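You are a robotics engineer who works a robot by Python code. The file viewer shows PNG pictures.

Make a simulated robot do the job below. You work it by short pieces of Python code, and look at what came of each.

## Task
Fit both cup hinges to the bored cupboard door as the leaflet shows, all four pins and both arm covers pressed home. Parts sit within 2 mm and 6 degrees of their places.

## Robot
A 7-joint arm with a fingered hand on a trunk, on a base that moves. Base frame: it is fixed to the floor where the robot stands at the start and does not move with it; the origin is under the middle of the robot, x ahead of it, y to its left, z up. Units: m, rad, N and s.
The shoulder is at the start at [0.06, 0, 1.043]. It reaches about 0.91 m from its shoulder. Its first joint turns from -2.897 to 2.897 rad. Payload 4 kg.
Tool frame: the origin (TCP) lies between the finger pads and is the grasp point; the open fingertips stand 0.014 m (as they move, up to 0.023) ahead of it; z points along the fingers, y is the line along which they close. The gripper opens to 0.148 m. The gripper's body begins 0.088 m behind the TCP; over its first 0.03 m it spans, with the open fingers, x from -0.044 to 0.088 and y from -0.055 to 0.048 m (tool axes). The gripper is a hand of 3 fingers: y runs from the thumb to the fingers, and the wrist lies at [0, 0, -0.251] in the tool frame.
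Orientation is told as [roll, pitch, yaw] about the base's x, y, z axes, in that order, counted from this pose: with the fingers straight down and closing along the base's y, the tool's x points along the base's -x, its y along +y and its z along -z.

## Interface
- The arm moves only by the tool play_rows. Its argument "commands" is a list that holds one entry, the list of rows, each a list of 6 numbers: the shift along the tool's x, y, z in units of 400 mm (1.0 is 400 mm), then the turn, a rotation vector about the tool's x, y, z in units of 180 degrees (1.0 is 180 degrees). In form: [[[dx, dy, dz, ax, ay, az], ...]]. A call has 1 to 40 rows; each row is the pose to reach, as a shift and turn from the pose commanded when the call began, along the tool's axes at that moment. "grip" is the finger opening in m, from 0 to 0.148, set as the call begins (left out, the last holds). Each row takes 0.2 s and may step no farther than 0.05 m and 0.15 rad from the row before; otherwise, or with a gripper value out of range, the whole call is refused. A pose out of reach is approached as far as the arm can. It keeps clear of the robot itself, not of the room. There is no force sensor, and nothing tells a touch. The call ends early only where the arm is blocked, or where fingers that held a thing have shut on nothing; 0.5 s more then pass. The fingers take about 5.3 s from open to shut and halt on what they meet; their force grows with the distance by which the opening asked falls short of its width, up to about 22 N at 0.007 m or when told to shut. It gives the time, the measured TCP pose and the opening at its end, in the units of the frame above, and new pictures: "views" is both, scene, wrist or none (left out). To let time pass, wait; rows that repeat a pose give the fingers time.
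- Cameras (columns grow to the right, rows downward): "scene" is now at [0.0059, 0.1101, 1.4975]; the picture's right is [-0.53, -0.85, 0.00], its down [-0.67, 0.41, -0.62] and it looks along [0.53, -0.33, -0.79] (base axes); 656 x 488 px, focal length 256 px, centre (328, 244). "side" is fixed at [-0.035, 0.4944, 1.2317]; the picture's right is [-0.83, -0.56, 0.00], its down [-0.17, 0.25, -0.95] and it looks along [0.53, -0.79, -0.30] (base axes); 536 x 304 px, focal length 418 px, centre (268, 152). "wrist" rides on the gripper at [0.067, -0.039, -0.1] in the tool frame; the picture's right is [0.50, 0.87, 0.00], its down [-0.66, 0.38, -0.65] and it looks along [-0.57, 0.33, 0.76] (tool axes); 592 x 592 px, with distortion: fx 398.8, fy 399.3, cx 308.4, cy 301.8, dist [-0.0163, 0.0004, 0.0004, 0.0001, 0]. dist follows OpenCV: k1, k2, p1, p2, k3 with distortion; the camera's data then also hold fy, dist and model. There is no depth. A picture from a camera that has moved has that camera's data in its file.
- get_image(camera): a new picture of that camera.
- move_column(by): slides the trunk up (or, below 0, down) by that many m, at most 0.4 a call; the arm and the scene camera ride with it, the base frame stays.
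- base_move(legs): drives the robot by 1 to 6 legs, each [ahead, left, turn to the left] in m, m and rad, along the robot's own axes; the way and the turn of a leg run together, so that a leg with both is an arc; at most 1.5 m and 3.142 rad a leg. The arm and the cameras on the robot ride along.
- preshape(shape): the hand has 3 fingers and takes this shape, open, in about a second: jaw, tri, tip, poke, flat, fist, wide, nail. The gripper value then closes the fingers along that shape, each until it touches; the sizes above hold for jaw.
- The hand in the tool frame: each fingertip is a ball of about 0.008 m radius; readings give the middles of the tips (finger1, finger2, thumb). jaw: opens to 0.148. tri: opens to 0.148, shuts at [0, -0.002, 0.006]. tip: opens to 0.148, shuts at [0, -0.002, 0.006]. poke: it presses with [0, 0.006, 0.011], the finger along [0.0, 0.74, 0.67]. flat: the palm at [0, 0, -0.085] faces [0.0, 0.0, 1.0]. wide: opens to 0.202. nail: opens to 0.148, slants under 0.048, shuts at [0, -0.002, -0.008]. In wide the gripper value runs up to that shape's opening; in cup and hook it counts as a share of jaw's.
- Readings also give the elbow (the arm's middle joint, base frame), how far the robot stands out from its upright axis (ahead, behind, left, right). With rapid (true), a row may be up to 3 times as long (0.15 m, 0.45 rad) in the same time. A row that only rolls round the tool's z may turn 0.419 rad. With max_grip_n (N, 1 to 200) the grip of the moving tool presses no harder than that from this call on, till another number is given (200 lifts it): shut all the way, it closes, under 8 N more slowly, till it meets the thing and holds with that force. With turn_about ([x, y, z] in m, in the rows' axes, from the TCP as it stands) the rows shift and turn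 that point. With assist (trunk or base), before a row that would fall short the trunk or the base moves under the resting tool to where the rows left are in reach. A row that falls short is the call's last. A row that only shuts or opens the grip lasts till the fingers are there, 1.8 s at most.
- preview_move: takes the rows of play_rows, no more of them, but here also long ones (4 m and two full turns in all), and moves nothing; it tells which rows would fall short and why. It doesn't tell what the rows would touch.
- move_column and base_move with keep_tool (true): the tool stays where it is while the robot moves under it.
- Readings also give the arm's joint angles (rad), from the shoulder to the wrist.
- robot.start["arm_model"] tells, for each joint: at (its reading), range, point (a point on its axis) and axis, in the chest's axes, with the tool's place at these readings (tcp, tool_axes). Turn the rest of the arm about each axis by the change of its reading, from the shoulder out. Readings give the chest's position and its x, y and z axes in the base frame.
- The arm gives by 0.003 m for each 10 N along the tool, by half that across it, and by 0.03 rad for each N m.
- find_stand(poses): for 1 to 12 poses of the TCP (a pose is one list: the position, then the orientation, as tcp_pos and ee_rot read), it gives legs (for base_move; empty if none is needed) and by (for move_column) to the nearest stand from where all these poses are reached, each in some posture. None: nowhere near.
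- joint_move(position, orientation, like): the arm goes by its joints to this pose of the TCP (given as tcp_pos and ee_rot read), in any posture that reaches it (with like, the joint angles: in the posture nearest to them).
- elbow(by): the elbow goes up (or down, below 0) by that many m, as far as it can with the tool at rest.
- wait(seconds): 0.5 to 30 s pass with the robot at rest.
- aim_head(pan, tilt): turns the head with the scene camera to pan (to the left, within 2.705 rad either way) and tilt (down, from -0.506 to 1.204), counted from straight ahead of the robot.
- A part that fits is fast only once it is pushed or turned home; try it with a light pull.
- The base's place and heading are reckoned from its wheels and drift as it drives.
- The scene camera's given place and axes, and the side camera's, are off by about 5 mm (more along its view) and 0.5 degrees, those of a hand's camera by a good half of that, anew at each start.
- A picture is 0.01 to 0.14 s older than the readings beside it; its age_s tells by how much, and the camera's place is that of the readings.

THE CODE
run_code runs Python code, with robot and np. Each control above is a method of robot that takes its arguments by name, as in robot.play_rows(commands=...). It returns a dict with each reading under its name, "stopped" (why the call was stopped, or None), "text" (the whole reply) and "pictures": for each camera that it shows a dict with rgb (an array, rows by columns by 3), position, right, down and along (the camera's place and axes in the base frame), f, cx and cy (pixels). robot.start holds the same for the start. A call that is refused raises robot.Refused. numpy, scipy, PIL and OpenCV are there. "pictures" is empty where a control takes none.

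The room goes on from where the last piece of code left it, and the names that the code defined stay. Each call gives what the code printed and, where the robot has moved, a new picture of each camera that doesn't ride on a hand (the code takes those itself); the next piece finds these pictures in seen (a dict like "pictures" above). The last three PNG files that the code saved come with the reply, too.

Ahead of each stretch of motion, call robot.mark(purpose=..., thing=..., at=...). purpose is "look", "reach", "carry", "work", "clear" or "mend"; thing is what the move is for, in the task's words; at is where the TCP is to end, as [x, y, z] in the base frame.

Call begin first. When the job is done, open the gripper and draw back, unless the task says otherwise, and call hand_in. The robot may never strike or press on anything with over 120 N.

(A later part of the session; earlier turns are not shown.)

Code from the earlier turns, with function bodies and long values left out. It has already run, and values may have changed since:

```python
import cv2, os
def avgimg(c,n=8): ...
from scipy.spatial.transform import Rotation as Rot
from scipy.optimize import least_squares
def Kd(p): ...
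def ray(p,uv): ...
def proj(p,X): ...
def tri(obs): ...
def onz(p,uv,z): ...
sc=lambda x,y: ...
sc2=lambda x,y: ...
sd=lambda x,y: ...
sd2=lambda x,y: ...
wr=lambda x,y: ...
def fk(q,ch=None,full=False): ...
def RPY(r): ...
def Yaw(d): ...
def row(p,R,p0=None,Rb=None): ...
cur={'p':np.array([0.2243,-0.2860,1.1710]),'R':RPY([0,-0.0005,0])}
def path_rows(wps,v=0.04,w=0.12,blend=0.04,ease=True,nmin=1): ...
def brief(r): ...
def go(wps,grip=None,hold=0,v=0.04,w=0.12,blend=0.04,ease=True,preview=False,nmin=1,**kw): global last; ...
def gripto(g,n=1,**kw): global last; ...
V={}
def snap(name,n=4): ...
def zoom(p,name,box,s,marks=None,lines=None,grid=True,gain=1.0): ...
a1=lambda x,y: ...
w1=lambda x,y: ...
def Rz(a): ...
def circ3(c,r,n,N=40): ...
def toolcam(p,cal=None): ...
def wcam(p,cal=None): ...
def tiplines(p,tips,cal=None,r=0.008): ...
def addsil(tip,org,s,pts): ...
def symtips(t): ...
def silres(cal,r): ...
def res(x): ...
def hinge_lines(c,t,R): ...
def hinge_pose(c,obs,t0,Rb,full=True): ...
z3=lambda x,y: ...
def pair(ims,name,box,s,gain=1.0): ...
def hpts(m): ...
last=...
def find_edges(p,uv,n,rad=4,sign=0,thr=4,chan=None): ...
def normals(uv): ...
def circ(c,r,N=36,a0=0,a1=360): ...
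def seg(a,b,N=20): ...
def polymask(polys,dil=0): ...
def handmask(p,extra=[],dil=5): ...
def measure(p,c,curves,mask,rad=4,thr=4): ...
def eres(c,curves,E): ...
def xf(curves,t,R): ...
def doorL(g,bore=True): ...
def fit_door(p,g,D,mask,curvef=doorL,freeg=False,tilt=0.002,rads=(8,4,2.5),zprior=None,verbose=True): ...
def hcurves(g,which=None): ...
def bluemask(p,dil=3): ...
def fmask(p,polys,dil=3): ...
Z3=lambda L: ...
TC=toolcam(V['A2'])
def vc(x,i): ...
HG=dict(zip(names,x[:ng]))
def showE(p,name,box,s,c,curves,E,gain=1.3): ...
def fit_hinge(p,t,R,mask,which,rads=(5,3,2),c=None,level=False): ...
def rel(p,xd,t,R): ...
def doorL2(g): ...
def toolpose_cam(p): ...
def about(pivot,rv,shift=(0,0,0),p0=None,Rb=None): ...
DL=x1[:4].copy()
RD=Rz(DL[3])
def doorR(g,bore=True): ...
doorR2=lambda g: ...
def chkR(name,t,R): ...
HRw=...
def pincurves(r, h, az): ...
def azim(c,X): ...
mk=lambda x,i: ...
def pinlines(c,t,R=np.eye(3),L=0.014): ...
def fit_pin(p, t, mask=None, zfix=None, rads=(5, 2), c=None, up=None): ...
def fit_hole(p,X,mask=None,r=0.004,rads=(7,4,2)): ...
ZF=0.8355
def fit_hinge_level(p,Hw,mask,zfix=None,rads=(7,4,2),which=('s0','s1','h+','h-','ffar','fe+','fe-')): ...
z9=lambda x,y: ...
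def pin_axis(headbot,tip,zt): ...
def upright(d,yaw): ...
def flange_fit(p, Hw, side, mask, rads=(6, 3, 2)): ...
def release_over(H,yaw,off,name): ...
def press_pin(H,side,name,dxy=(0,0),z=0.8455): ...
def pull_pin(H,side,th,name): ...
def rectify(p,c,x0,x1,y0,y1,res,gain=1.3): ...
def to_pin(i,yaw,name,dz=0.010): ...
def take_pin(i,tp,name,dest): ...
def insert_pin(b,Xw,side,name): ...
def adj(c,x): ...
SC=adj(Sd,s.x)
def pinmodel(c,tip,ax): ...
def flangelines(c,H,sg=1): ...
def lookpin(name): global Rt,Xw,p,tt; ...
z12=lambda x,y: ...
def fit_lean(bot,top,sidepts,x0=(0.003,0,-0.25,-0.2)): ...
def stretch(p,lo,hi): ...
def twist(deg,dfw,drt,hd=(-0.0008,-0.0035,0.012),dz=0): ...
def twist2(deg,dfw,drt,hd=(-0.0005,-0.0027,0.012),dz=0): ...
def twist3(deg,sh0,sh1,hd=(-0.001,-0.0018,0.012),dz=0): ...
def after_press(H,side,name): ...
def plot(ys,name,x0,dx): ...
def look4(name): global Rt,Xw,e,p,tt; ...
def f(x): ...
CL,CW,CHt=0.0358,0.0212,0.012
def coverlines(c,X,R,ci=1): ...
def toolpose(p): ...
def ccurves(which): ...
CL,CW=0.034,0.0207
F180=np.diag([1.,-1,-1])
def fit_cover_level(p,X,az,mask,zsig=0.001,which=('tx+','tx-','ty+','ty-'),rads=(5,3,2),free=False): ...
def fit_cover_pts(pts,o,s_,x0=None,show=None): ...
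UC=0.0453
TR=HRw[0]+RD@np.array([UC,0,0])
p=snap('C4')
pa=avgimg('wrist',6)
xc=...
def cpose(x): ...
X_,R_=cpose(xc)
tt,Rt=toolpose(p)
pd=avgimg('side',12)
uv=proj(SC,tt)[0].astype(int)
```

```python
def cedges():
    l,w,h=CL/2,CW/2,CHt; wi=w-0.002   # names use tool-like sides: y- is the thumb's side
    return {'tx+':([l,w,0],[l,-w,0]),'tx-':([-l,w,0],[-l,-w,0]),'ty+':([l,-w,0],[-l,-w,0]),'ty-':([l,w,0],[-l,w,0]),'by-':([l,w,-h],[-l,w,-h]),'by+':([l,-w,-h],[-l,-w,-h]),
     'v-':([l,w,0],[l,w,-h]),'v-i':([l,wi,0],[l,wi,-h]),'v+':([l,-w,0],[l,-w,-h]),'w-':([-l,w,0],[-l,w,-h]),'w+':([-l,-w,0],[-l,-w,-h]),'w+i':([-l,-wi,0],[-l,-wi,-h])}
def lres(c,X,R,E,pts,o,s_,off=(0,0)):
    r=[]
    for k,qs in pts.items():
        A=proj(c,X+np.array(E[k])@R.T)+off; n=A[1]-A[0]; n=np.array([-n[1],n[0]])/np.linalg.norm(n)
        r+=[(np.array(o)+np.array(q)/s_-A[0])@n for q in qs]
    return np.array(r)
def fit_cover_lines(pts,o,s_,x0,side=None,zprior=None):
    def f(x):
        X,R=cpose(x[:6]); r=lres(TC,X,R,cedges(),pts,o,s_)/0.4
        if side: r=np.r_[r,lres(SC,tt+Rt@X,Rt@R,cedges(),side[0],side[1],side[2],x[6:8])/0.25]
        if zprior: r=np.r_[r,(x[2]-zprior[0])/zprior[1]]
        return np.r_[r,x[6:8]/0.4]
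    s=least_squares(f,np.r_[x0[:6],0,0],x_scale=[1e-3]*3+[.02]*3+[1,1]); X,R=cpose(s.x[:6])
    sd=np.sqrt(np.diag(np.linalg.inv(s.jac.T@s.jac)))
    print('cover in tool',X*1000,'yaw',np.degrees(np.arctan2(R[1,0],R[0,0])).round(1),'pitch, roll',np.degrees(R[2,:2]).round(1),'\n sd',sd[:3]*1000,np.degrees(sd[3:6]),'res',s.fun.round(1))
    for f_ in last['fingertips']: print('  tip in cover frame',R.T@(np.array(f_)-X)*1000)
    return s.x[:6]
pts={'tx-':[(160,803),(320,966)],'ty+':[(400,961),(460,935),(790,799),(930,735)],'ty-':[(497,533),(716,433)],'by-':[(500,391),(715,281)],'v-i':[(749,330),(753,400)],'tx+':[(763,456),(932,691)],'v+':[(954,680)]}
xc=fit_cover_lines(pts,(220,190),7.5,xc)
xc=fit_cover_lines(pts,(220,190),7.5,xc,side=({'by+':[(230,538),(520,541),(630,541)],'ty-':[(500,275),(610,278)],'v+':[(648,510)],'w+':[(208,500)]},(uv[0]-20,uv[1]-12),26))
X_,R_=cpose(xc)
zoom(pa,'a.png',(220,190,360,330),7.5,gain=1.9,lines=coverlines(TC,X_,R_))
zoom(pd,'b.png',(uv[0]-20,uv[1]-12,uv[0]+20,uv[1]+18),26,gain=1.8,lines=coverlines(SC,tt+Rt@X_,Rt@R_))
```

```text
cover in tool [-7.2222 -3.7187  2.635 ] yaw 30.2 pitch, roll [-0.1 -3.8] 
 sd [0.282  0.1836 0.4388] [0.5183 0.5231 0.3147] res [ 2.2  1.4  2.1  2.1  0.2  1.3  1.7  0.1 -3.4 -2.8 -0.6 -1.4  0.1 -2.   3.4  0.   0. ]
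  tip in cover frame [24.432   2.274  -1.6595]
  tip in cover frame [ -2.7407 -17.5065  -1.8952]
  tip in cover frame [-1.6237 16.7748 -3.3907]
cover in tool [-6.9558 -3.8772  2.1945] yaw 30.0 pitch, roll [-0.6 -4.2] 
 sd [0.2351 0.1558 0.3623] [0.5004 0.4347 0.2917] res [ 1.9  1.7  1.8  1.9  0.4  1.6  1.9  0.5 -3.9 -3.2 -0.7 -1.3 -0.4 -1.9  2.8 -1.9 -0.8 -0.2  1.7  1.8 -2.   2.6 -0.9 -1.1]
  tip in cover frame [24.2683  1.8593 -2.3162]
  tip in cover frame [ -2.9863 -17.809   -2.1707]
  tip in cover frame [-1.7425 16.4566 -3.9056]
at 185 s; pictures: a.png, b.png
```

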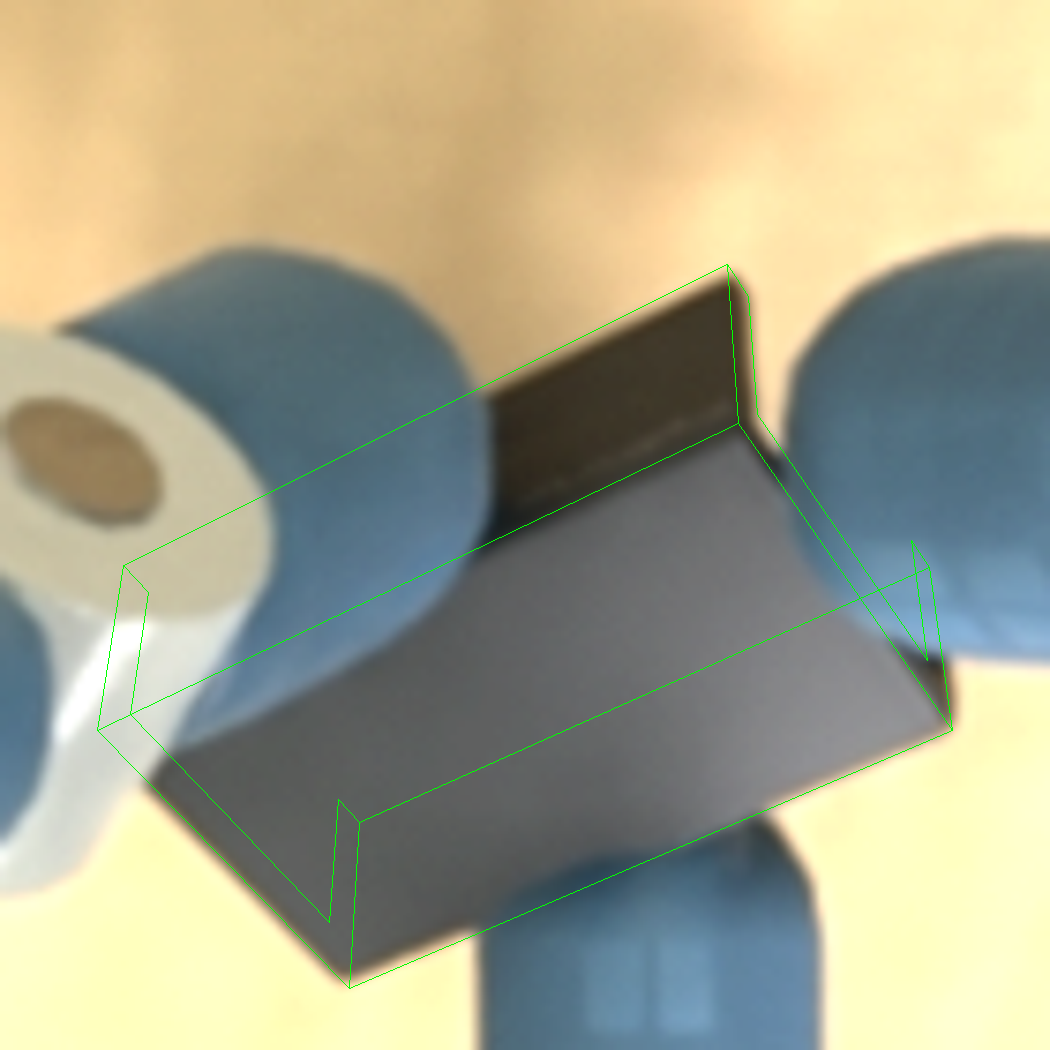

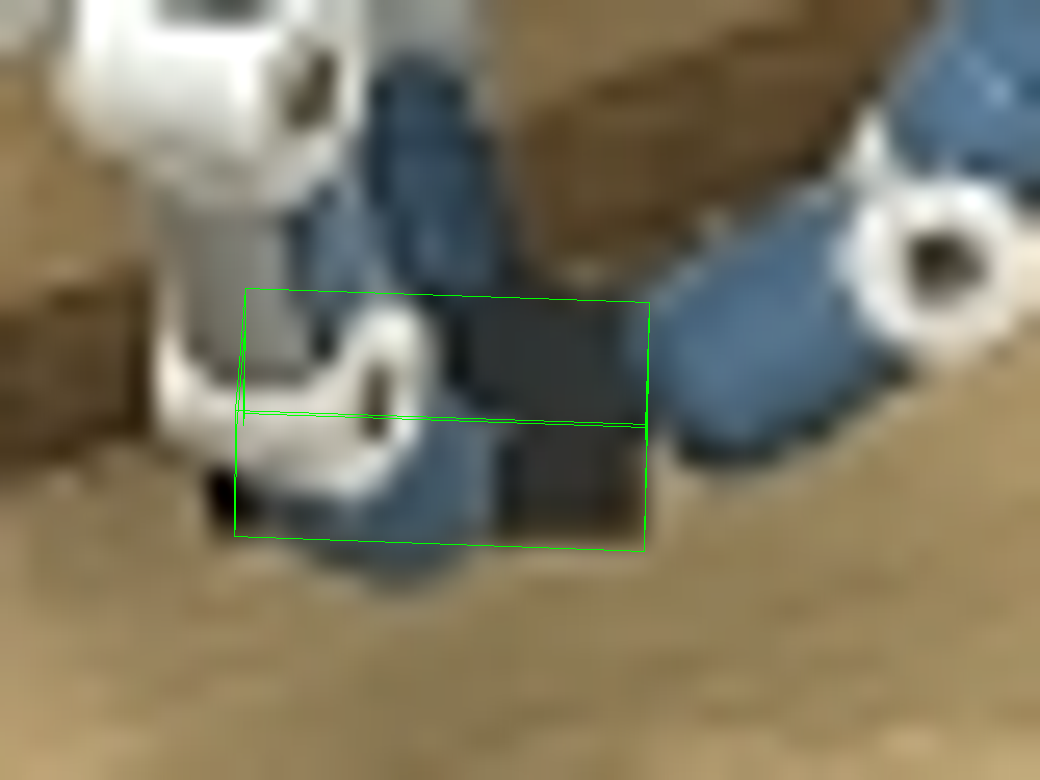

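```python
RHO=0.0006
def sil_curves(c,X,R,dims,names):
    # silhouette lines of a box with rounded edges
    l,w,h=dims[0]/2-RHO,dims[1]/2-RHO,dims[2]-RHO; t=-RHO; m=0.0015
    E={'tx-':([-l,w-m,t],[-l,-w+m,t]),'tx+':([l,w-m,t],[l,-w+m,t]),'ty+':([l-m,-w,t],[-l+m,-w,t]),'ty-':([l-m,w,t],[-l+m,w,t]),'by-':([l-m,w,-h],[-l+m,w,-h]),'by+':([l-m,-w,-h],[-l+m,-w,-h]),
       'v+':([l,-w,t-m],[l,-w,-h+m]),'v-':([l,w,t-m],[l,w,-h+m]),'w-':([-l,w,t-m],[-l,w,-h+m]),'w+':([-l,-w,t-m],[-l,-w,-h+m]),'v-i':([l,w-0.002+2*RHO,-0.0045],[l,w-0.002+2*RHO,-h+m])}
    out={}
    for k,n_ in names.items():
        P=X+seg(*E[k],n_[0])@R.T; d=P[-1]-P[0]; n=np.cross(d,P[0]-c['position']); n/=np.linalg.norm(n)
        if n_[1]=='sil':
            ref=R@np.array([1,-1,0]) if k=='v-i' else P.mean(0)-(X+R@np.array([0,0,-h/2]))
            if n@ref<0: n=-n
            out[k]=(P+RHO*n,{'chan':[.5,.5,0]})
        else: out[k]=(P+R[:,2]*RHO+0.4*RHO*(R[:,0]*(1 if k=='tx+' else -1) if k[1]=='x' else R[:,1]*(1 if k=='ty-' else -1)),{'chan':[0,.5,.5]})
    return out
def fit_cover_auto(pa,x0,names,dims=None,free='pose',rads=(3,2,1.5),level=None,extra=None,dil=2,quiet=False):
    mask=fmask(pa,extra or [],dil); x=np.r_[x0[:6],dims if dims is not None else [CL,CW,CHt]]; x00=x.copy()
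    mk=lambda x:sil_curves(TC,*cpose(x[:6]),x[6:],names)
    for rad in rads:
        E=measure(pa,TC,mk(x),mask,rad,thr=1.5)
        def f(x):
            r=eres(TC,mk(x),E)/0.3; r=r/np.sqrt(np.sqrt(1+r*r))
            if free=='pose': return np.r_[r,(x[6:]-x00[6:])/1e-6]
            return np.r_[r,(x[2]-x00[2])/1e-6,(cpose(x[:6])[1][:,2]-level)[:2]/1e-4,(x[6:]-x00[6:])/2e-3]
        s=least_squares(f,x,x_scale=[1e-3]*3+[.02]*3+[1e-3]*3); x=s.x
    X,R=cpose(x[:6]); sd=np.sqrt(np.diag(np.linalg.inv(s.jac.T@s.jac)))
    print('cover in tool',X*1000,'yaw',np.degrees(np.arctan2(R[1,0],R[0,0])).round(2),'pitch, roll',np.degrees(R[2,:2]).round(1),'dims',x[6:]*1000)
    if not quiet: print('  sd',sd[:3]*1000,np.degrees(sd[3:6]),{k:(int(E[k][2].sum()),np.median(eres(TC,{k:mk(x)[k]},E)).round(2) if E[k][2].any() else 0) for k in E})
    return x,[e[0][e[2]] for e in E.values()]
N1={'tx-':(14,'sil'),'ty+':(24,'sil'),'v+':(6,'sil'),'tx+':(14,'top'),'ty-':(24,'top')}
for k,x0 in(('C1a',[.0014,-.0075,.0246,0,0,0]),('C2',[-.0003,-.0076,.0025,0,0,0])):
    q=V[k]; t_,R__=toolpose(V[k[:2]]); xx,Ed=fit_cover_auto(q,np.array(x0),N1,free='dims',level=R__.T@np.array([0,0,1.]))
pa=avgimg('wrist',10); V['C4a']=pa
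N2={'tx-':(14,'sil'),'ty+':(30,'sil'),'v+':(8,'sil'),'tx+':(14,'top'),'ty-':(30,'top'),'by-':(30,'sil'),'v-i':(5,'sil')}
xx2,Ed=fit_cover_auto(pa,xc,N2,dims=xx[6:])
zoom(pa,'a.png',(220,190,360,330),7.5,gain=1.9,lines=coverlines(TC,*cpose(xx2[:6])),marks=np.vstack(Ed))
```

```text
cover in tool [ 1.1429 -7.0427 24.6   ] yaw 0.38 pitch, roll [-0.3 -0.1] dims [35.0407 20.8298 12.0031]
  sd [0.0251 0.0201 0.001 ] [0.0057 0.0057 0.1191] {'tx-': (14, np.float64(0.02)), 'ty+': (24, np.float64(-0.03)), 'v+': (6, np.float64(-0.27)), 'tx+': (14, np.float64(-0.05)), 'ty-': (23, np.float64(-0.0))}
cover in tool [-0.4409 -6.9778  2.5   ] yaw -0.1 pitch, roll [-0.2  0. ] dims [34.8779 20.7573 11.9995]
  sd [0.0241 0.0175 0.001 ] [0.0057 0.0057 0.0983] {'tx-': (14, np.float64(-0.01)), 'ty+': (23, np.float64(0.0)), 'v+': (6, np.float64(-0.15)), 'tx+': (14, np.float64(-0.04)), 'ty-': (23, np.float64(0.01))}
cover in tool [-7.3648 -3.815   2.2619] yaw 29.49 pitch, roll [-1.5 -4. ] dims [34.8779 20.7573 11.9995]
  sd [0.1384 0.0833 0.1998] [0.2166 0.2904 0.2032] {'tx-': (13, np.float64(-0.04)), 'ty+': (17, np.float64(-0.05)), 'v+': (2, np.float64(-0.62)), 'tx+': (4, np.float64(0.63)), 'ty-': (12, np.float64(-0.06)), 'by-': (11, np.float64(0.09)), 'v-i': (5, np.float64(0.2))}
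at 185 s; pictures: a.png
```

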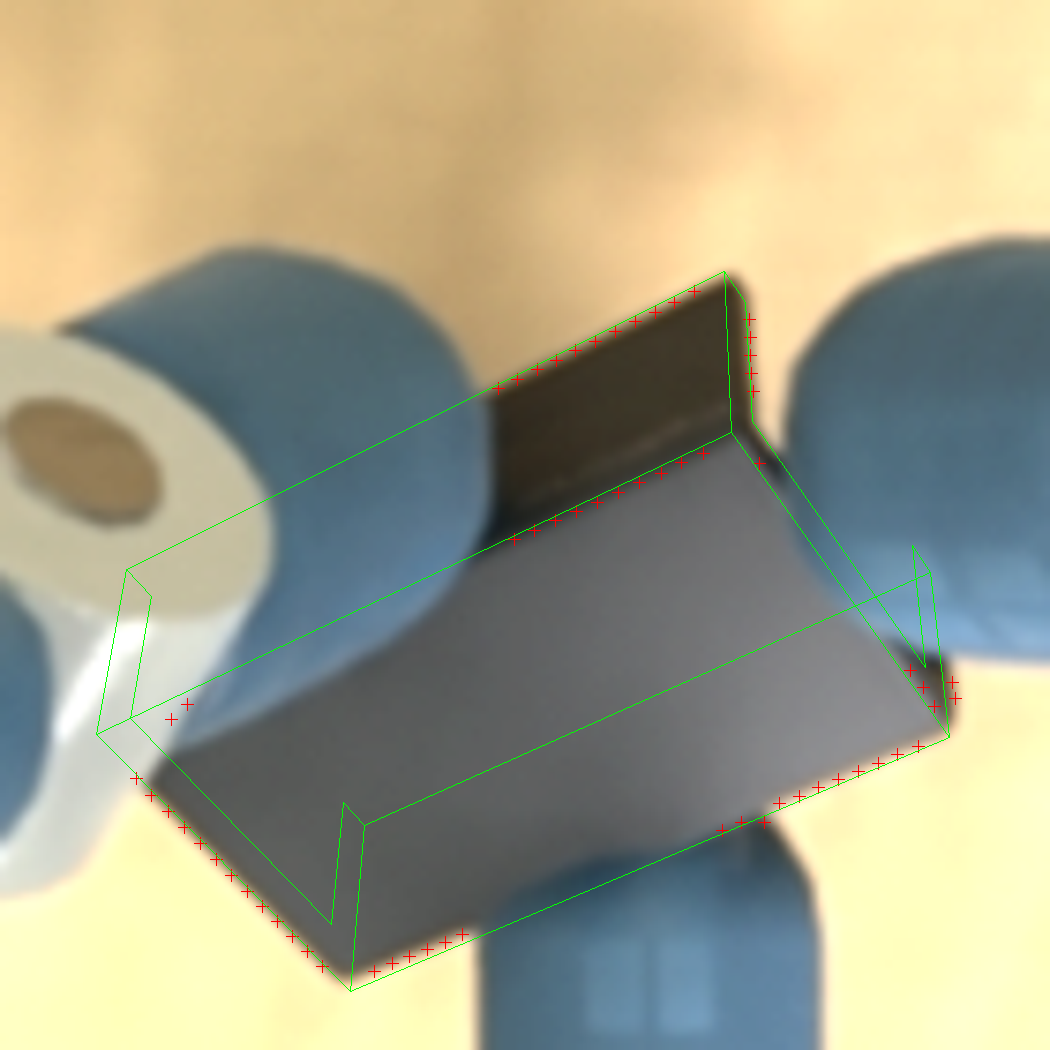

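```python
CL,CW=0.0349,0.0208
xc=xx2[:6].copy(); UC=0.0458
def cover_target(Hc,az,h,pitch=7,roll=0):
    Rw=Rz(az)@Rot.from_euler('yx',[-pitch,roll],degrees=True).as_matrix()
    return np.r_[(Hc+Rz(az)@np.array([UC,0,0]))[:2],ZF+0.024+h],Rw
def tool_for(Xw_,Rw,xc):
    X,R=cpose(xc); Rt_=Rw@R.T; return Xw_-Rt_@X,Rt_
Pq,Rq=tool_for(*cover_target(HRw[0],DL[3],0.0143+0.007),xc); print(Pq,Rq)
go([(cur['p']+[0,0.04,0.06],cur['R']),(Pq+[0,-0.02,0.022],Rq),(Pq,Rq)],v=0.03,w=0.12,blend=0.02)
p=snap('C5'); tt,Rt=toolpose(p); pa=avgimg('wrist',8); pa['r']=p['r']; V['C5a']=pa; print('off',(tt-cur['p'])*1000)
print(HG)
def armlines(c,Hc,az,ci=2):
    u0,u1,w=0.0145,0.0715,0.008; z=ZF+0.024-Hc[2]
    L=[[[u0,w,z],[u1,w,z],[u1,-w,z],[u0,-w,z],[u0,w,z]],[[u1,-w,z],[u1,-w,z-.013],[u1,w,z-.013],[u1,w,z]],[[u1,w,z-.013],[u0,w,z-.013],[u0,w,z]],[[u1,-w,z-.013],[u0,-w,z-.013],[u0,-w,z]]]
    return [(proj(c,Hc+np.array(q)@Rz(az).T),ci) for q in L]
zoom(pa,'a.png',(150,130,400,380),4.2,gain=1.4,lines=coverlines(TC,*cpose(xc))+armlines(wcam(p),HRw[0],DL[3]))
```

```text
[0.3486 0.0164 0.8838] [[-0.9687 -0.2371 -0.073 ]
 [-0.2432  0.9656  0.0922]
 [ 0.0486  0.107  -0.9931]]
t 187.6 tcp [0.3476, 0.0162, 0.8853] rot [ 6.3   2.86 13.98] open 0.0266 stopped None
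  cmd [0.3486 0.0164 0.8838] tips [[0.0147, 0.0076, 0.0045], [-0.0164, 0.0091, 0.005], [-0.0001, -0.0192, 0.0049]] q [1.004, 0.792, 1.157, 2.349, -0.974, 0.768, -0.934] chest [-0.0155, -0.0012, 1.1244]
off [-0.1228  0.6202  0.3479]
{'fa': np.float64(0.035018221871806775), 'f0': np.float64(-0.018599882668504885), 'f1': np.float64(-0.00038951311457984694), 'aw': np.float64(0.008033287271911906), 'u0': np.float64(0.014525487033972944), 'u1': np.float64(0.0714), 'h': np.float64(0.02369422401166936), 's0': np.float64(0.03770715005932884), 's1': np.float64(0.05467210507135942), 'hs': np.float64(0.024014366400082546), 'rs': np.float64(0.0034122667032930945), 'rh': np.float64(0.0040818892146383835), 'hb': np.float64(0.010991920533750189), 'rc': np.float64(0.018056718830618684), 'wc': np.float64(-0.001873856713795217), 'wb': np.float64(-0.009644365891912863), 'awb': np.float64(0.0082786220298411), 'u1b': np.float64(0.07147385506965837)}
at 188 s; pictures: scene, side, a.png
```

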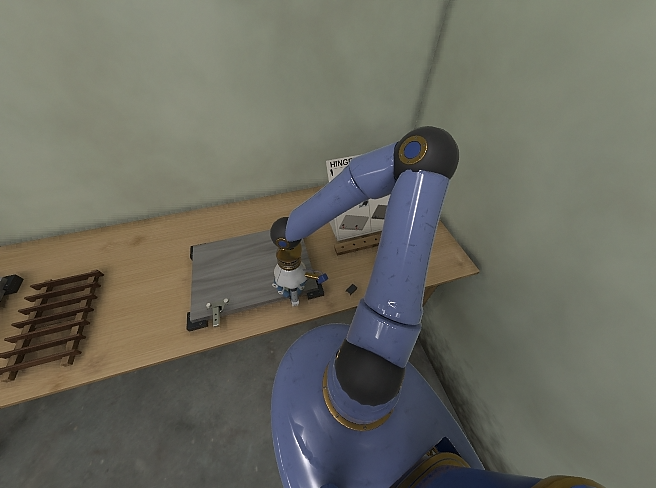

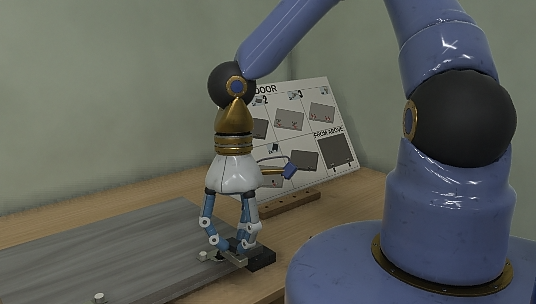

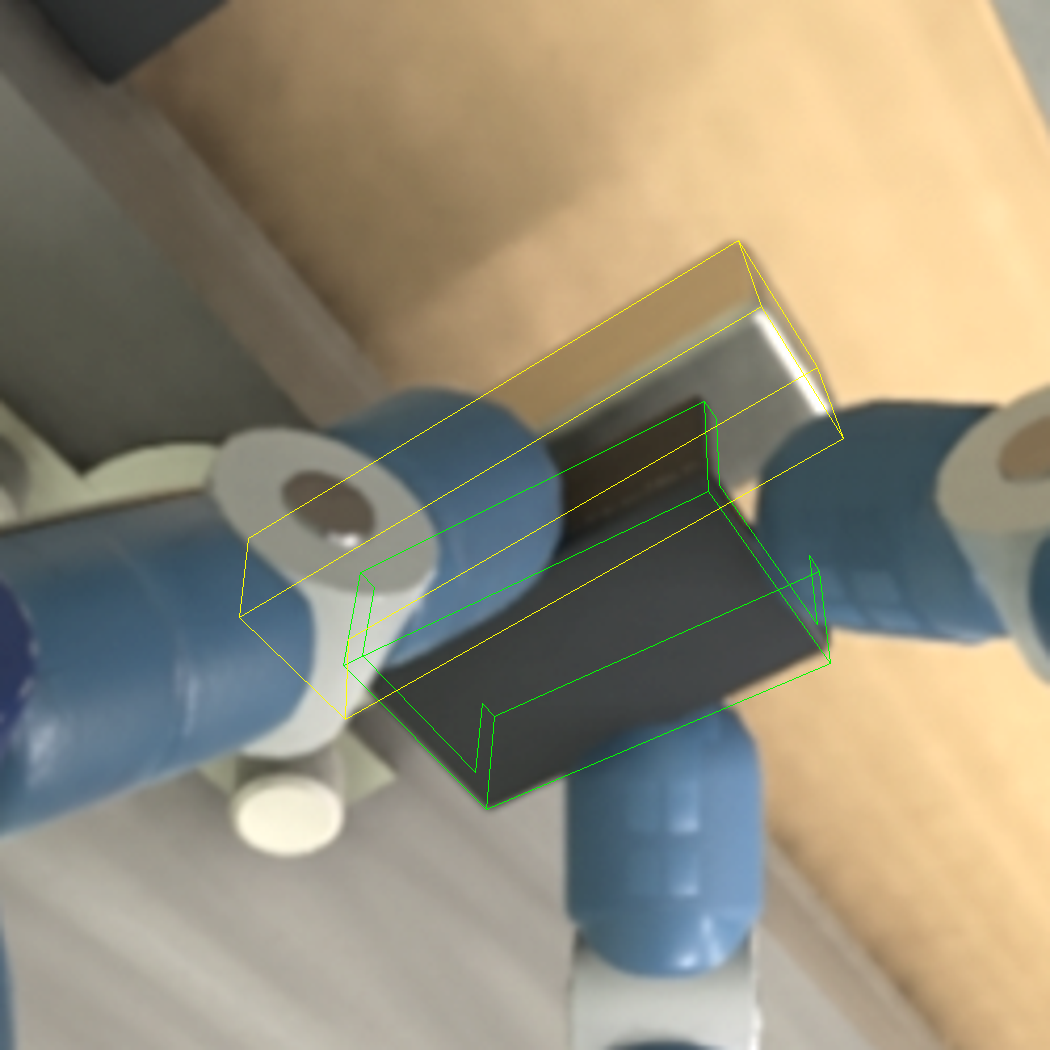

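```python
thumbpoly=np.array([150,130])+np.array([(205,470),(260,425),(400,470),(445,570),(400,640),(365,700),(335,755),(240,760),(0,840),(0,520)])/4.2
def fit_arm(pa,Hc,az,xc,side=1,extra=(),rads=(4,2,1.5)):
    c=wcam(pa); hull=cv2.convexHull(np.vstack([l for l,_ in coverlines(TC,*cpose(xc))]).astype(np.float32))[:,0]
    mask=fmask(pa,[hull]+list(extra),3); x=np.r_[Hc[:2],az]
    C={'ab':seg([.025,side*.0079,.0112],[.069,side*.0079,.0112],30),'ae':seg([.0713,.006,.0112],[.0713,-.006,.0112],10),'af':seg([.02,-side*.0079,.0238],[.069,-side*.0079,.0238],40),
       'p1':circ([-.0095,-.026*side,.0078],.0064,20)}
    mk=lambda x:xf(C,np.r_[x[:2],ZF],Rz(x[2]))
    for rad in rads:
        E=measure(pa,c,mk(x),mask,rad,thr=1.2)
        s=least_squares(lambda x:np.r_[eres(c,mk(x),E)/0.3,(x[2]-az)/0.004],x,loss='soft_l1',x_scale=[1e-3,1e-3,.02]); x=s.x
    print('hinge',x[:2],np.degrees(x[2]).round(2),{k:(int(E[k][2].sum()),float(np.median(eres(c,{k:mk(x)[k]},E)).round(2)) if E[k][2].any() else 0) for k in E})
    return np.r_[x[:2],ZF],x[2],[e[0][e[2]] for e in E.values()]
def report(pa,Hc,az,xc):
    tt,Rt=toolpose(pa); X,R=cpose(xc); Xa=Rz(az).T@(tt+Rt@X-Hc)-[0,0,0.024]; Ra=Rz(az).T@Rt@R
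    print('top centre u,v,w',Xa*1000,'yaw',np.degrees(np.arctan2(Ra[1,0],Ra[0,0])).round(2),'pitch, roll',np.degrees(Ra[2,:2]).round(1))
    for s_ in(-1,1): print('  mouth centre at end',s_,(Xa+Ra@np.array([s_*CL/2,0,-CHt]))*1000)
    return Xa,Ra
def lookcover(name,new=True):
    global p,pa,tt,Rt,xc,Hc,az,Xa,Ra
    if new: p=snap(name); pa=avgimg('wrist',8); pa['r']=p['r']; V[name+'a']=pa
    tt,Rt=toolpose(p); print('off',(tt-cur['p'])*1000)
    xx,Ed=fit_cover_auto(pa,xc,N2,extra=[thumbpoly],rads=(4,3,2,1.5)); xc=xx[:6]
    Hc,az,Ea=fit_arm(pa,Hc,az,xc,extra=[thumbpoly]); Xa,Ra=report(pa,Hc,az,xc)
    zoom(pa,'a.png',(200,175,370,340),6.3,gain=1.7,lines=coverlines(TC,*cpose(xc))+armlines(wcam(p),Hc,az),marks=np.vstack(Ed+Ea))
    pd=avgimg('side',12); X,R=cpose(xc); uv=proj(SC,Hc+Rz(az)@np.array([UC,0,0.03]))[0].astype(int); box=(uv[0]-22,uv[1]-20,uv[0]+22,uv[1]+20)
    zoom(pd,'b.png',box,24,gain=1.9,lines=coverlines(SC,tt+Rt@X,Rt@R)+armlines(SC,Hc,az)); zoom(pd,'c.png',box,24,gain=1.9)
Hc=np.r_[HRw[0][:2],ZF]; az=DL[3]
lookcover('C5',new=False)
```

```text
off [-0.1228  0.6202  0.3479]
cover in tool [-6.9577 -4.1555  2.461 ] yaw 28.64 pitch, roll [ 1.2 -1.3] dims [34.9 20.8 12. ]
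  sd [0.1458 0.0803 0.2158] [0.2232 0.298  0.1763] {'tx-': (11, np.float64(-0.04)), 'ty+': (14, np.float64(-0.0)), 'v+': (1, np.float64(-1.22)), 'tx+': (6, np.float64(0.38)), 'ty-': (10, np.float64(-0.06)), 'by-': (9, np.float64(0.05)), 'v-i': (5, np.float64(0.2))}
hinge [0.4    0.0032] 165.56 {'ab': (17, 0.07), 'ae': (10, 0.23), 'af': (0, 0), 'p1': (20, 0.22)}
top centre u,v,w [45.5017 -0.4404 21.415 ] yaw -0.23 pitch, roll [ 4.4 -2.9]
  mouth centre at end -1 [29.0126 -0.9792  8.1363]
  mouth centre at end 1 [63.811  -1.1207 10.7938]
at 188 s; pictures: a.png, b.png, c.png
```

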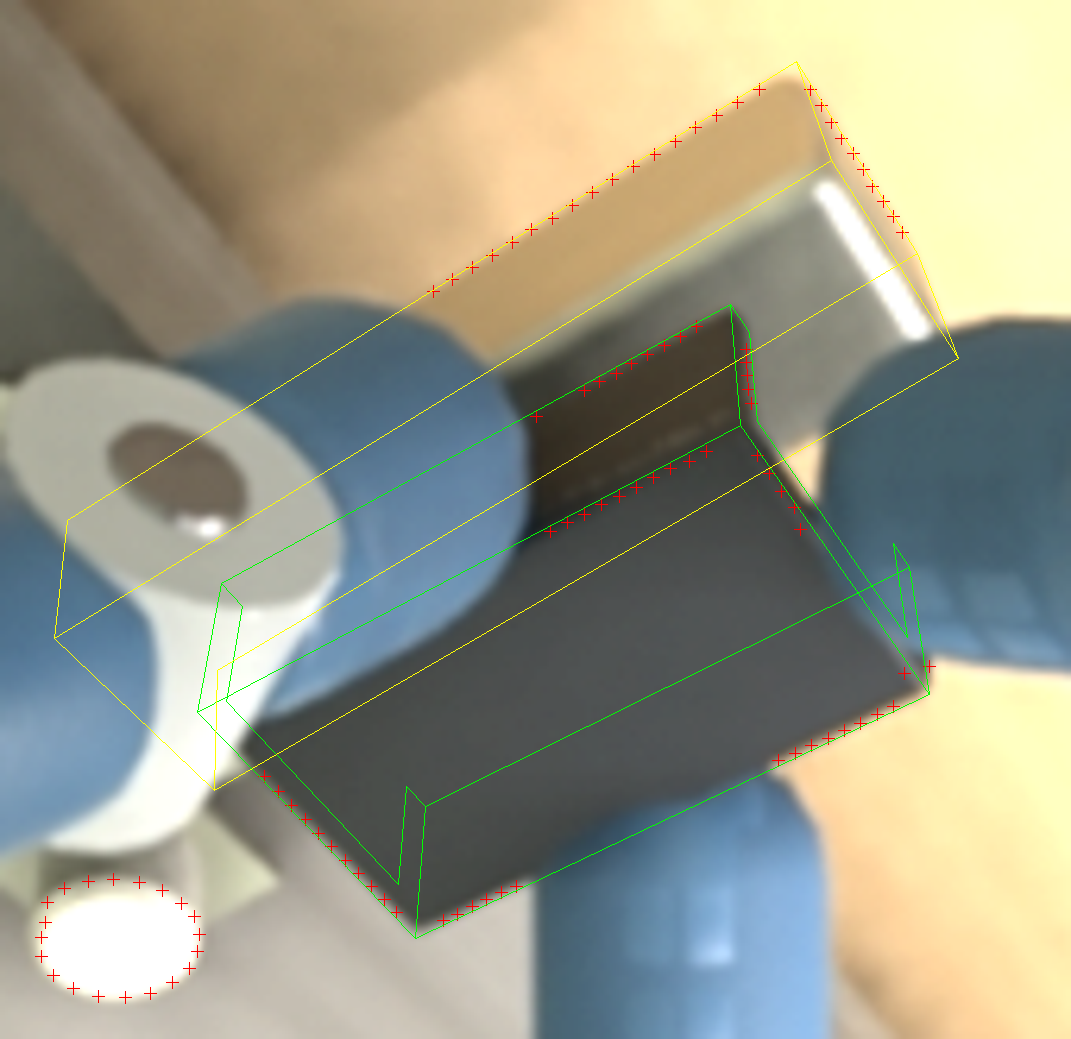

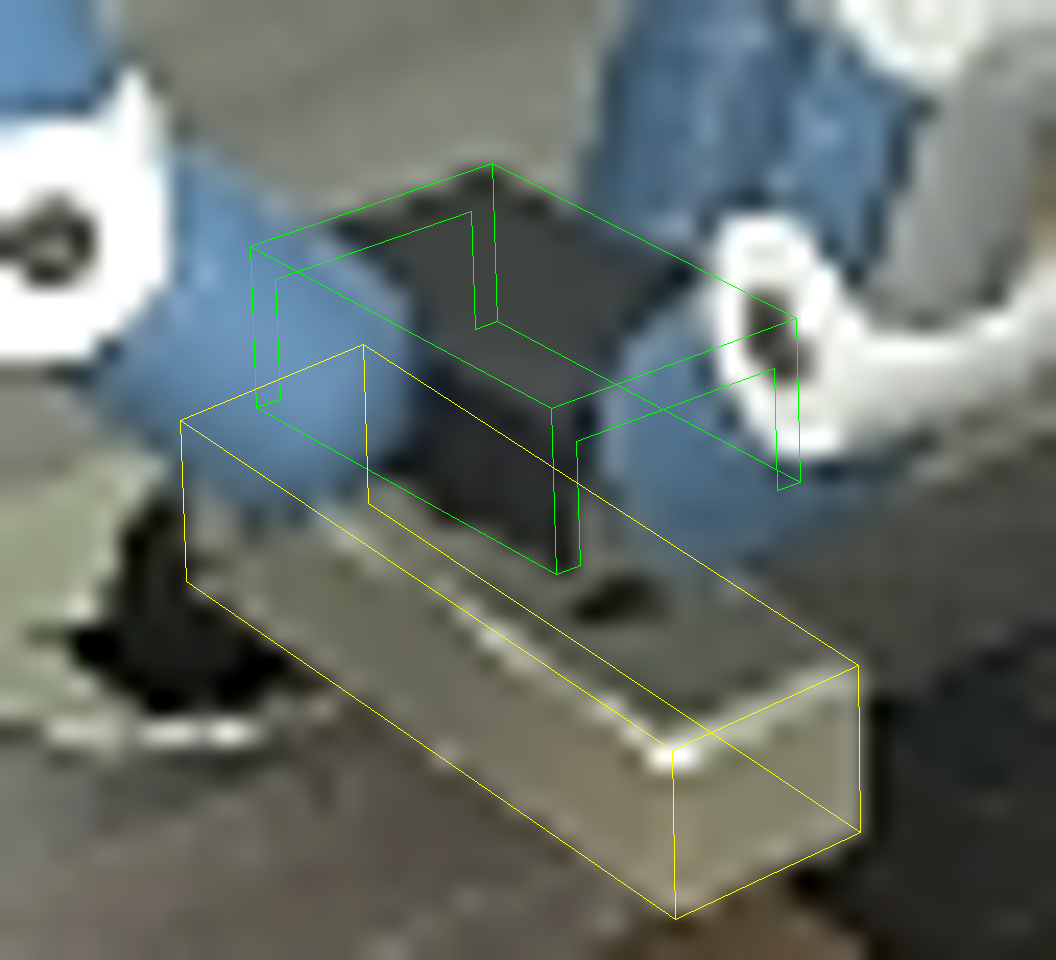

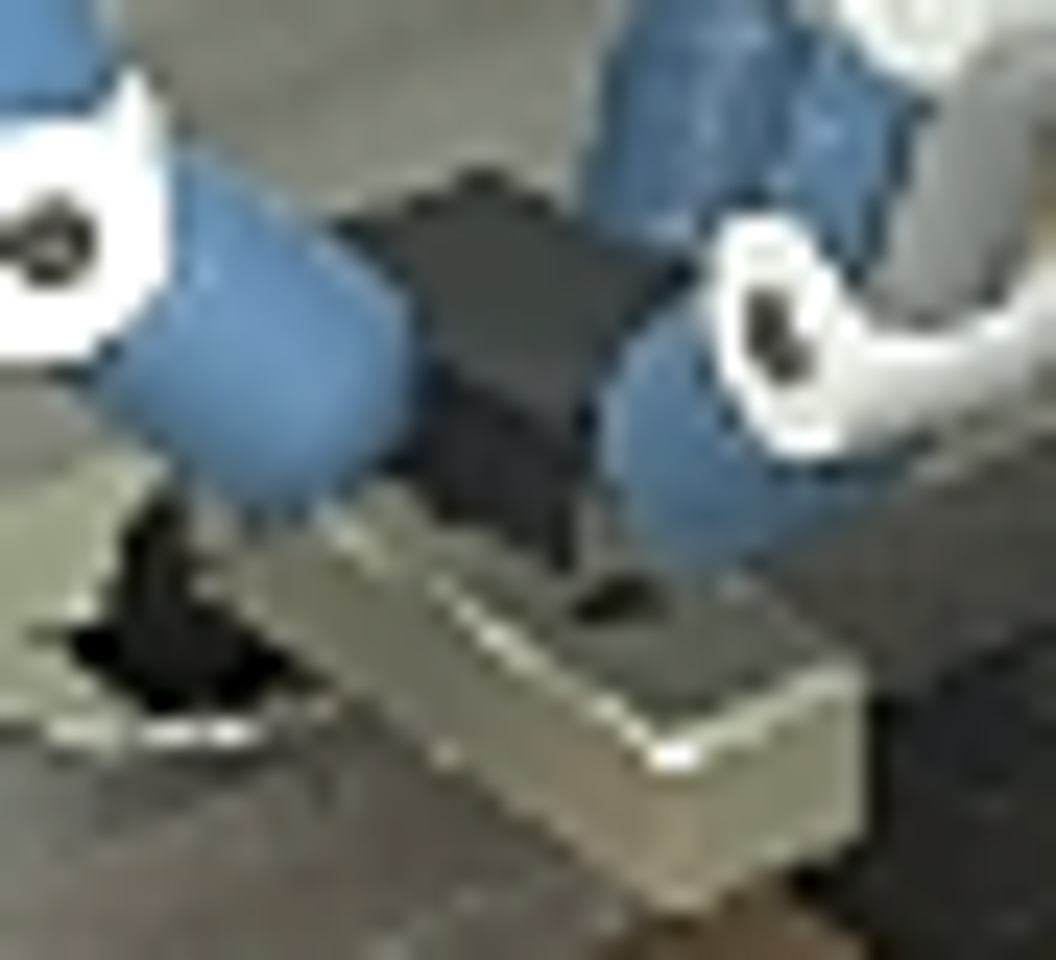

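```python
def move_cover(Xt,pitch,roll=0,gain=1.0,v=0.003,yawg=1.0):
    # bring the held cover (as last measured) to Xt (u,v,w over the arm top) with that pitch
    X,R=cpose(xc); Rw=Rz(az)@Rot.from_euler('yx',[-pitch,roll],degrees=True).as_matrix(); Xw_=Hc+Rz(az)@(np.array(Xt)+[0,0,0.024])
    Pq,Rq=tool_for(Xw_,Rw,xc); go([(cur['p']+gain*(Pq-tt),Rq@Rt.T@cur['R'])],v=v,w=0.03,ease=False)
move_cover([0.0454,0,0.0143+0.002],8)
lookcover('C6')
```

```text
t 188.7 tcp [0.3486, 0.015, 0.8819] rot [ 5.56  7.1  14.44] open 0.0273 stopped None
  cmd [0.3488 0.016  0.8792] tips [[0.0158, 0.0099, 0.0046], [-0.0166, 0.0092, 0.0052], [-0.0005, -0.02, 0.005]] q [0.939, 0.829, 1.124, 2.29, -0.941, 0.853, -0.953] chest [-0.0155, -0.0012, 1.1244]
off [-0.3859 -0.117   0.4258]
cover in tool [-6.0822 -4.0238  2.0702] yaw 30.01 pitch, roll [ 2.7 -1.6] dims [34.9 20.8 12. ]
  sd [0.1485 0.0761 0.2129] [0.233  0.3155 0.2112] {'tx-': (11, np.float64(-0.02)), 'ty+': (14, np.float64(0.04)), 'v+': (0, 0), 'tx+': (5, np.float64(0.46)), 'ty-': (9, np.float64(-0.04)), 'by-': (12, np.float64(0.04)), 'v-i': (5, np.float64(1.57))}
hinge [0.4002 0.0033] 165.7 {'ab': (14, 0.01), 'ae': (10, -0.14), 'af': (1, 0.28), 'p1': (20, -0.07)}
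top centre u,v,w [46.393   1.1476 16.9161] yaw -1.54 pitch, roll [6.3 0.4]
  mouth centre at end -1 [30.3676  1.6696  3.0807]
  mouth centre at end 1 [65.0459  0.7383  6.8959]
at 189 s; pictures: scene, side, a.png, b.png, c.png
```

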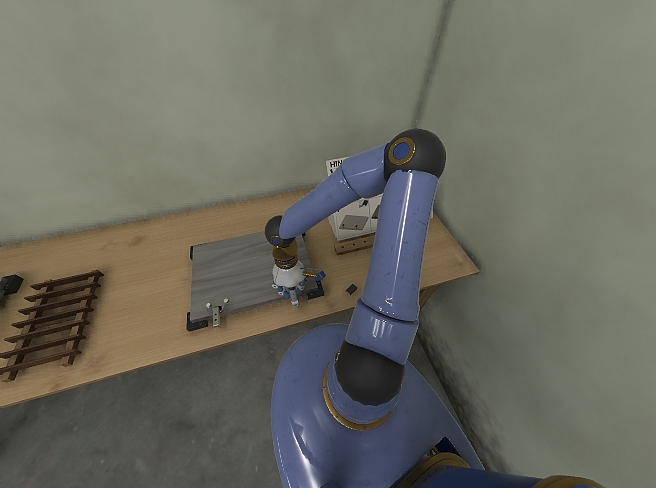

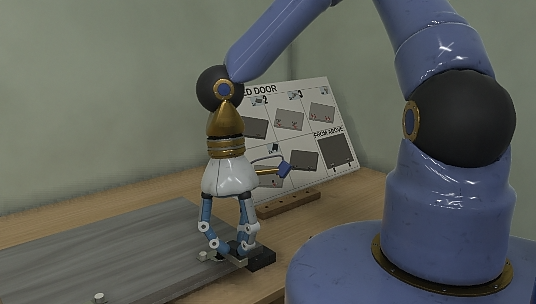

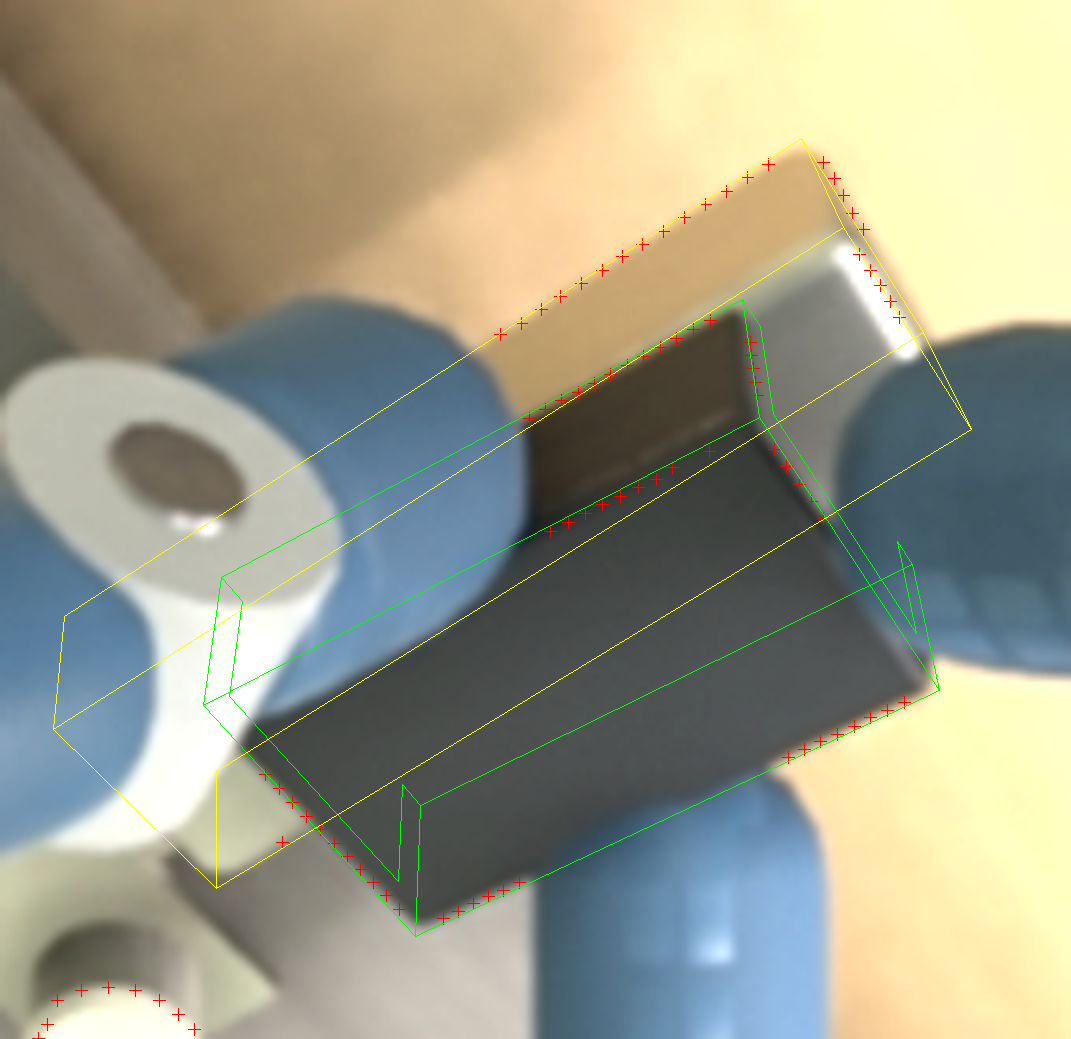

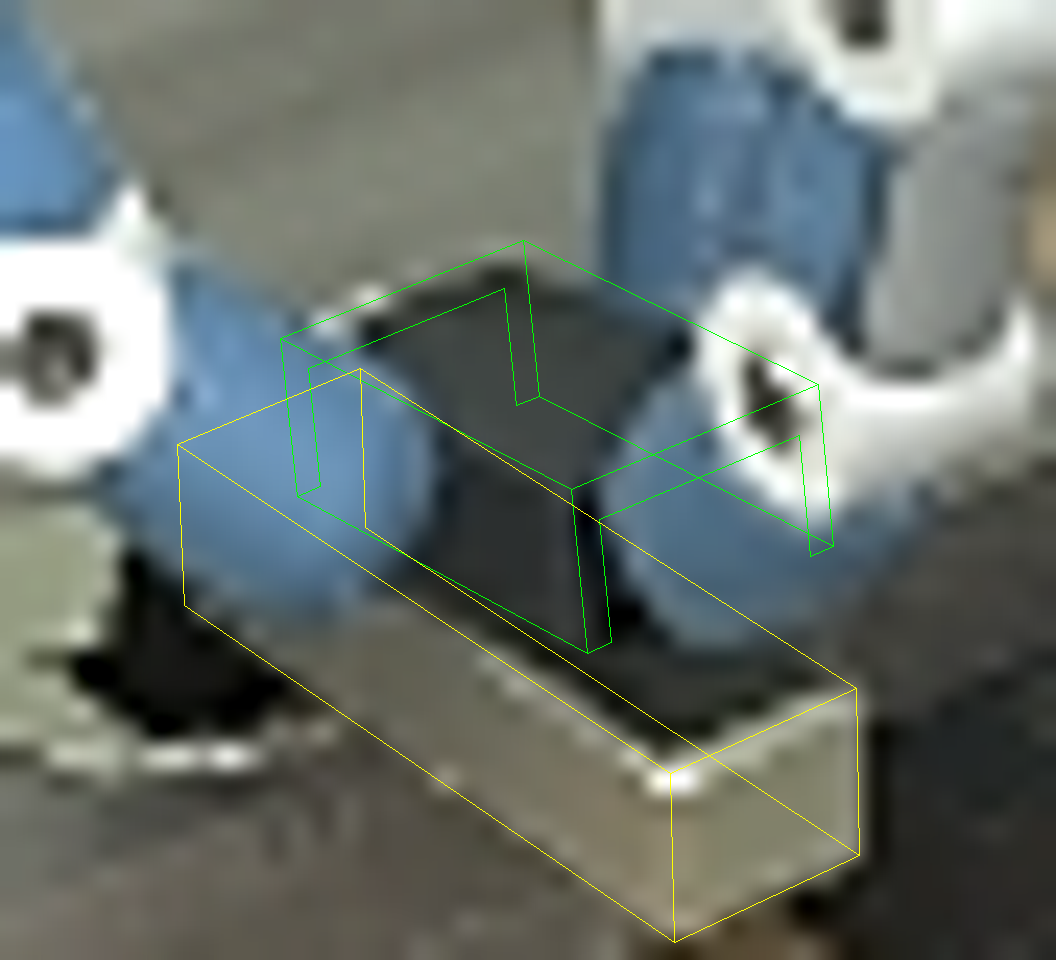

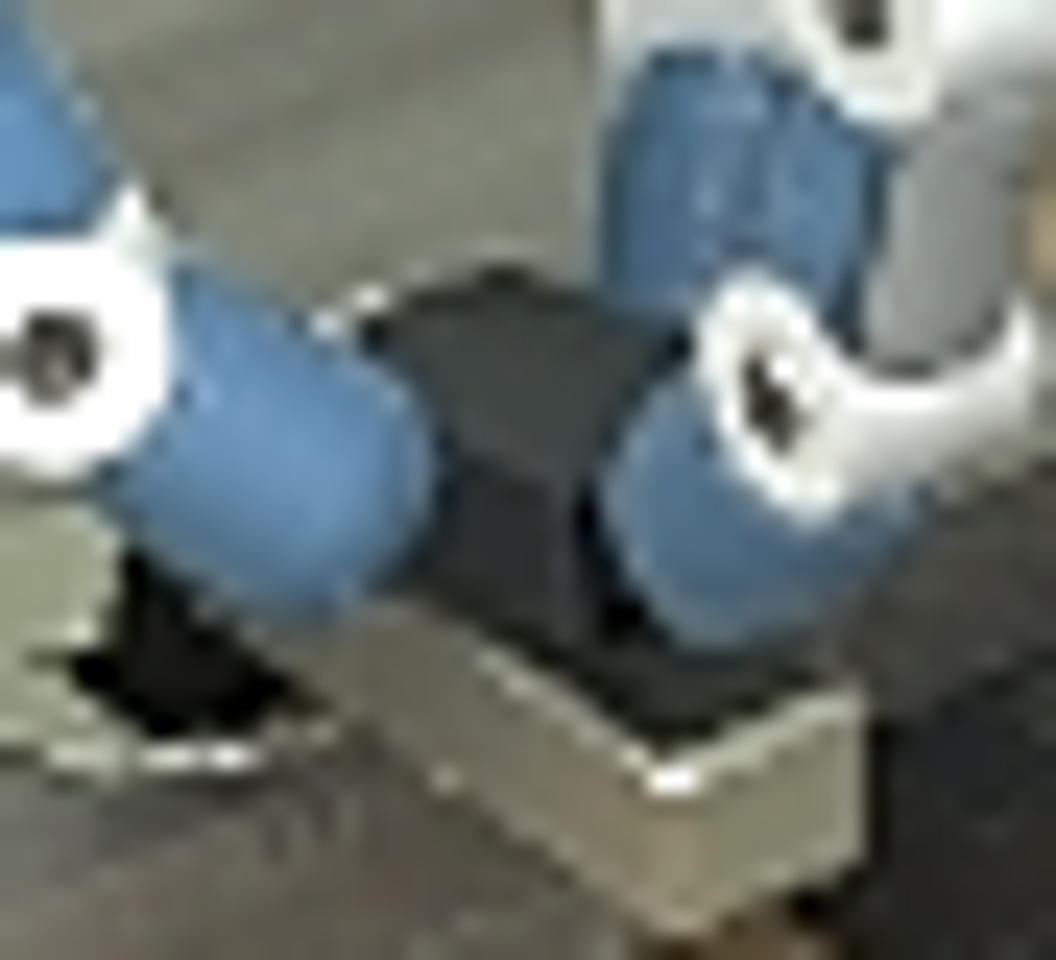

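```python
xc5,_=fit_cover_auto(V['C5a'],xx2,N2,extra=[thumbpoly],rads=(4,3,2,1.5)); xc5=xc5[:6]
N3={'tx-':(14,'sil'),'ty+':(30,'sil'),'ty-':(30,'top'),'by-':(30,'sil')}
def fit_cover_prior(pa,x0,names=None,extra=(),sig=(.002,.002,.0004,.02,.02,.1),rads=(4,3,2,1.5)):
    names=names or N3; mask=fmask(pa,list(extra),2); x=x0.copy(); mk=lambda x:sil_curves(TC,*cpose(x),[CL,CW,CHt],names)
    for rad in rads:
        E=measure(pa,TC,mk(x),mask,rad,thr=1.5)
        def f(x):
            r=eres(TC,mk(x),E)/0.6; return np.r_[r/np.sqrt(np.sqrt(1+r*r)),(x-x0)/np.array(sig)]
        x=least_squares(f,x,x_scale=[1e-3]*3+[.02]*3).x
    X,R=cpose(x); print('cover in tool',X*1000,'yaw',np.degrees(np.arctan2(R[1,0],R[0,0])).round(2),'pitch, roll',np.degrees(R[2,:2]).round(1),{k:(int(E[k][2].sum()),float(np.median(eres(TC,{k:mk(x)[k]},E)).round(2)) if E[k][2].any() else 0) for k in E})
    return x,[e[0][e[2]] for e in E.values()]
def lookcover(name,new=True):
    global p,pa,tt,Rt,xc,Hc,az,Xa,Ra
    if new: p=snap(name); pa=avgimg('wrist',8); pa['r']=p['r']; V[name+'a']=pa
    tt,Rt=toolpose(p); print('off',(tt-cur['p'])*1000)
    xc,Ed=fit_cover_prior(pa,xc,extra=[thumbpoly])
    Hc,az,Ea=fit_arm(pa,Hc,az,xc,extra=[thumbpoly]); Xa,Ra=report(pa,Hc,az,xc)
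    print('  finger1 centre u,v,w',(Rz(az).T@(tt+Rt@np.array(last['fingertips'][0])-Hc)-[0,0,0.024])*1000)
    zoom(pa,'a.png',(200,175,370,340),6.3,gain=1.7,lines=coverlines(TC,*cpose(xc))+armlines(wcam(p),Hc,az),marks=np.vstack(Ed+Ea))
    pd=avgimg('side',12); X,R=cpose(xc); uv=proj(SC,Hc+Rz(az)@np.array([UC,0,0.03]))[0].astype(int); box=(uv[0]-22,uv[1]-20,uv[0]+22,uv[1]+20)
    zoom(pd,'b.png',box,24,gain=1.9,lines=coverlines(SC,tt+Rt@X,Rt@R)+armlines(SC,Hc,az)); zoom(pd,'c.png',box,24,gain=2.4)
xc=xc5.copy(); lookcover('C6',new=False)
```

```text
cover in tool [-6.9577 -4.1555  2.461 ] yaw 28.64 pitch, roll [ 1.2 -1.3] dims [34.9 20.8 12. ]
  sd [0.1458 0.0803 0.2158] [0.2232 0.298  0.1763] {'tx-': (11, np.float64(-0.04)), 'ty+': (14, np.float64(-0.0)), 'v+': (1, np.float64(-1.22)), 'tx+': (6, np.float64(0.38)), 'ty-': (10, np.float64(-0.06)), 'by-': (9, np.float64(0.05)), 'v-i': (5, np.float64(0.2))}
off [-0.3859 -0.117   0.4258]
cover in tool [-6.8437 -4.141   2.4445] yaw 28.49 pitch, roll [ 0.5 -1.6] {'tx-': (11, 0.05), 'ty+': (14, 0.02), 'ty-': (9, -0.06), 'by-': (11, 0.0)}
hinge [0.4002 0.0033] 165.71 {'ab': (14, 0.0), 'ae': (10, -0.13), 'af': (1, 0.29), 'p1': (20, -0.06)}
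top centre u,v,w [45.7389  0.8774 16.4403] yaw 0.03 pitch, roll [8.4 0.2]
  mouth centre at end -1 [30.2485  0.9023  1.999 ]
  mouth centre at end 1 [64.7672  0.9203  7.1439]
  finger1 centre u,v,w [72.3455 -0.6943 18.477 ]
at 189 s; pictures: a.png, b.png, c.png
```

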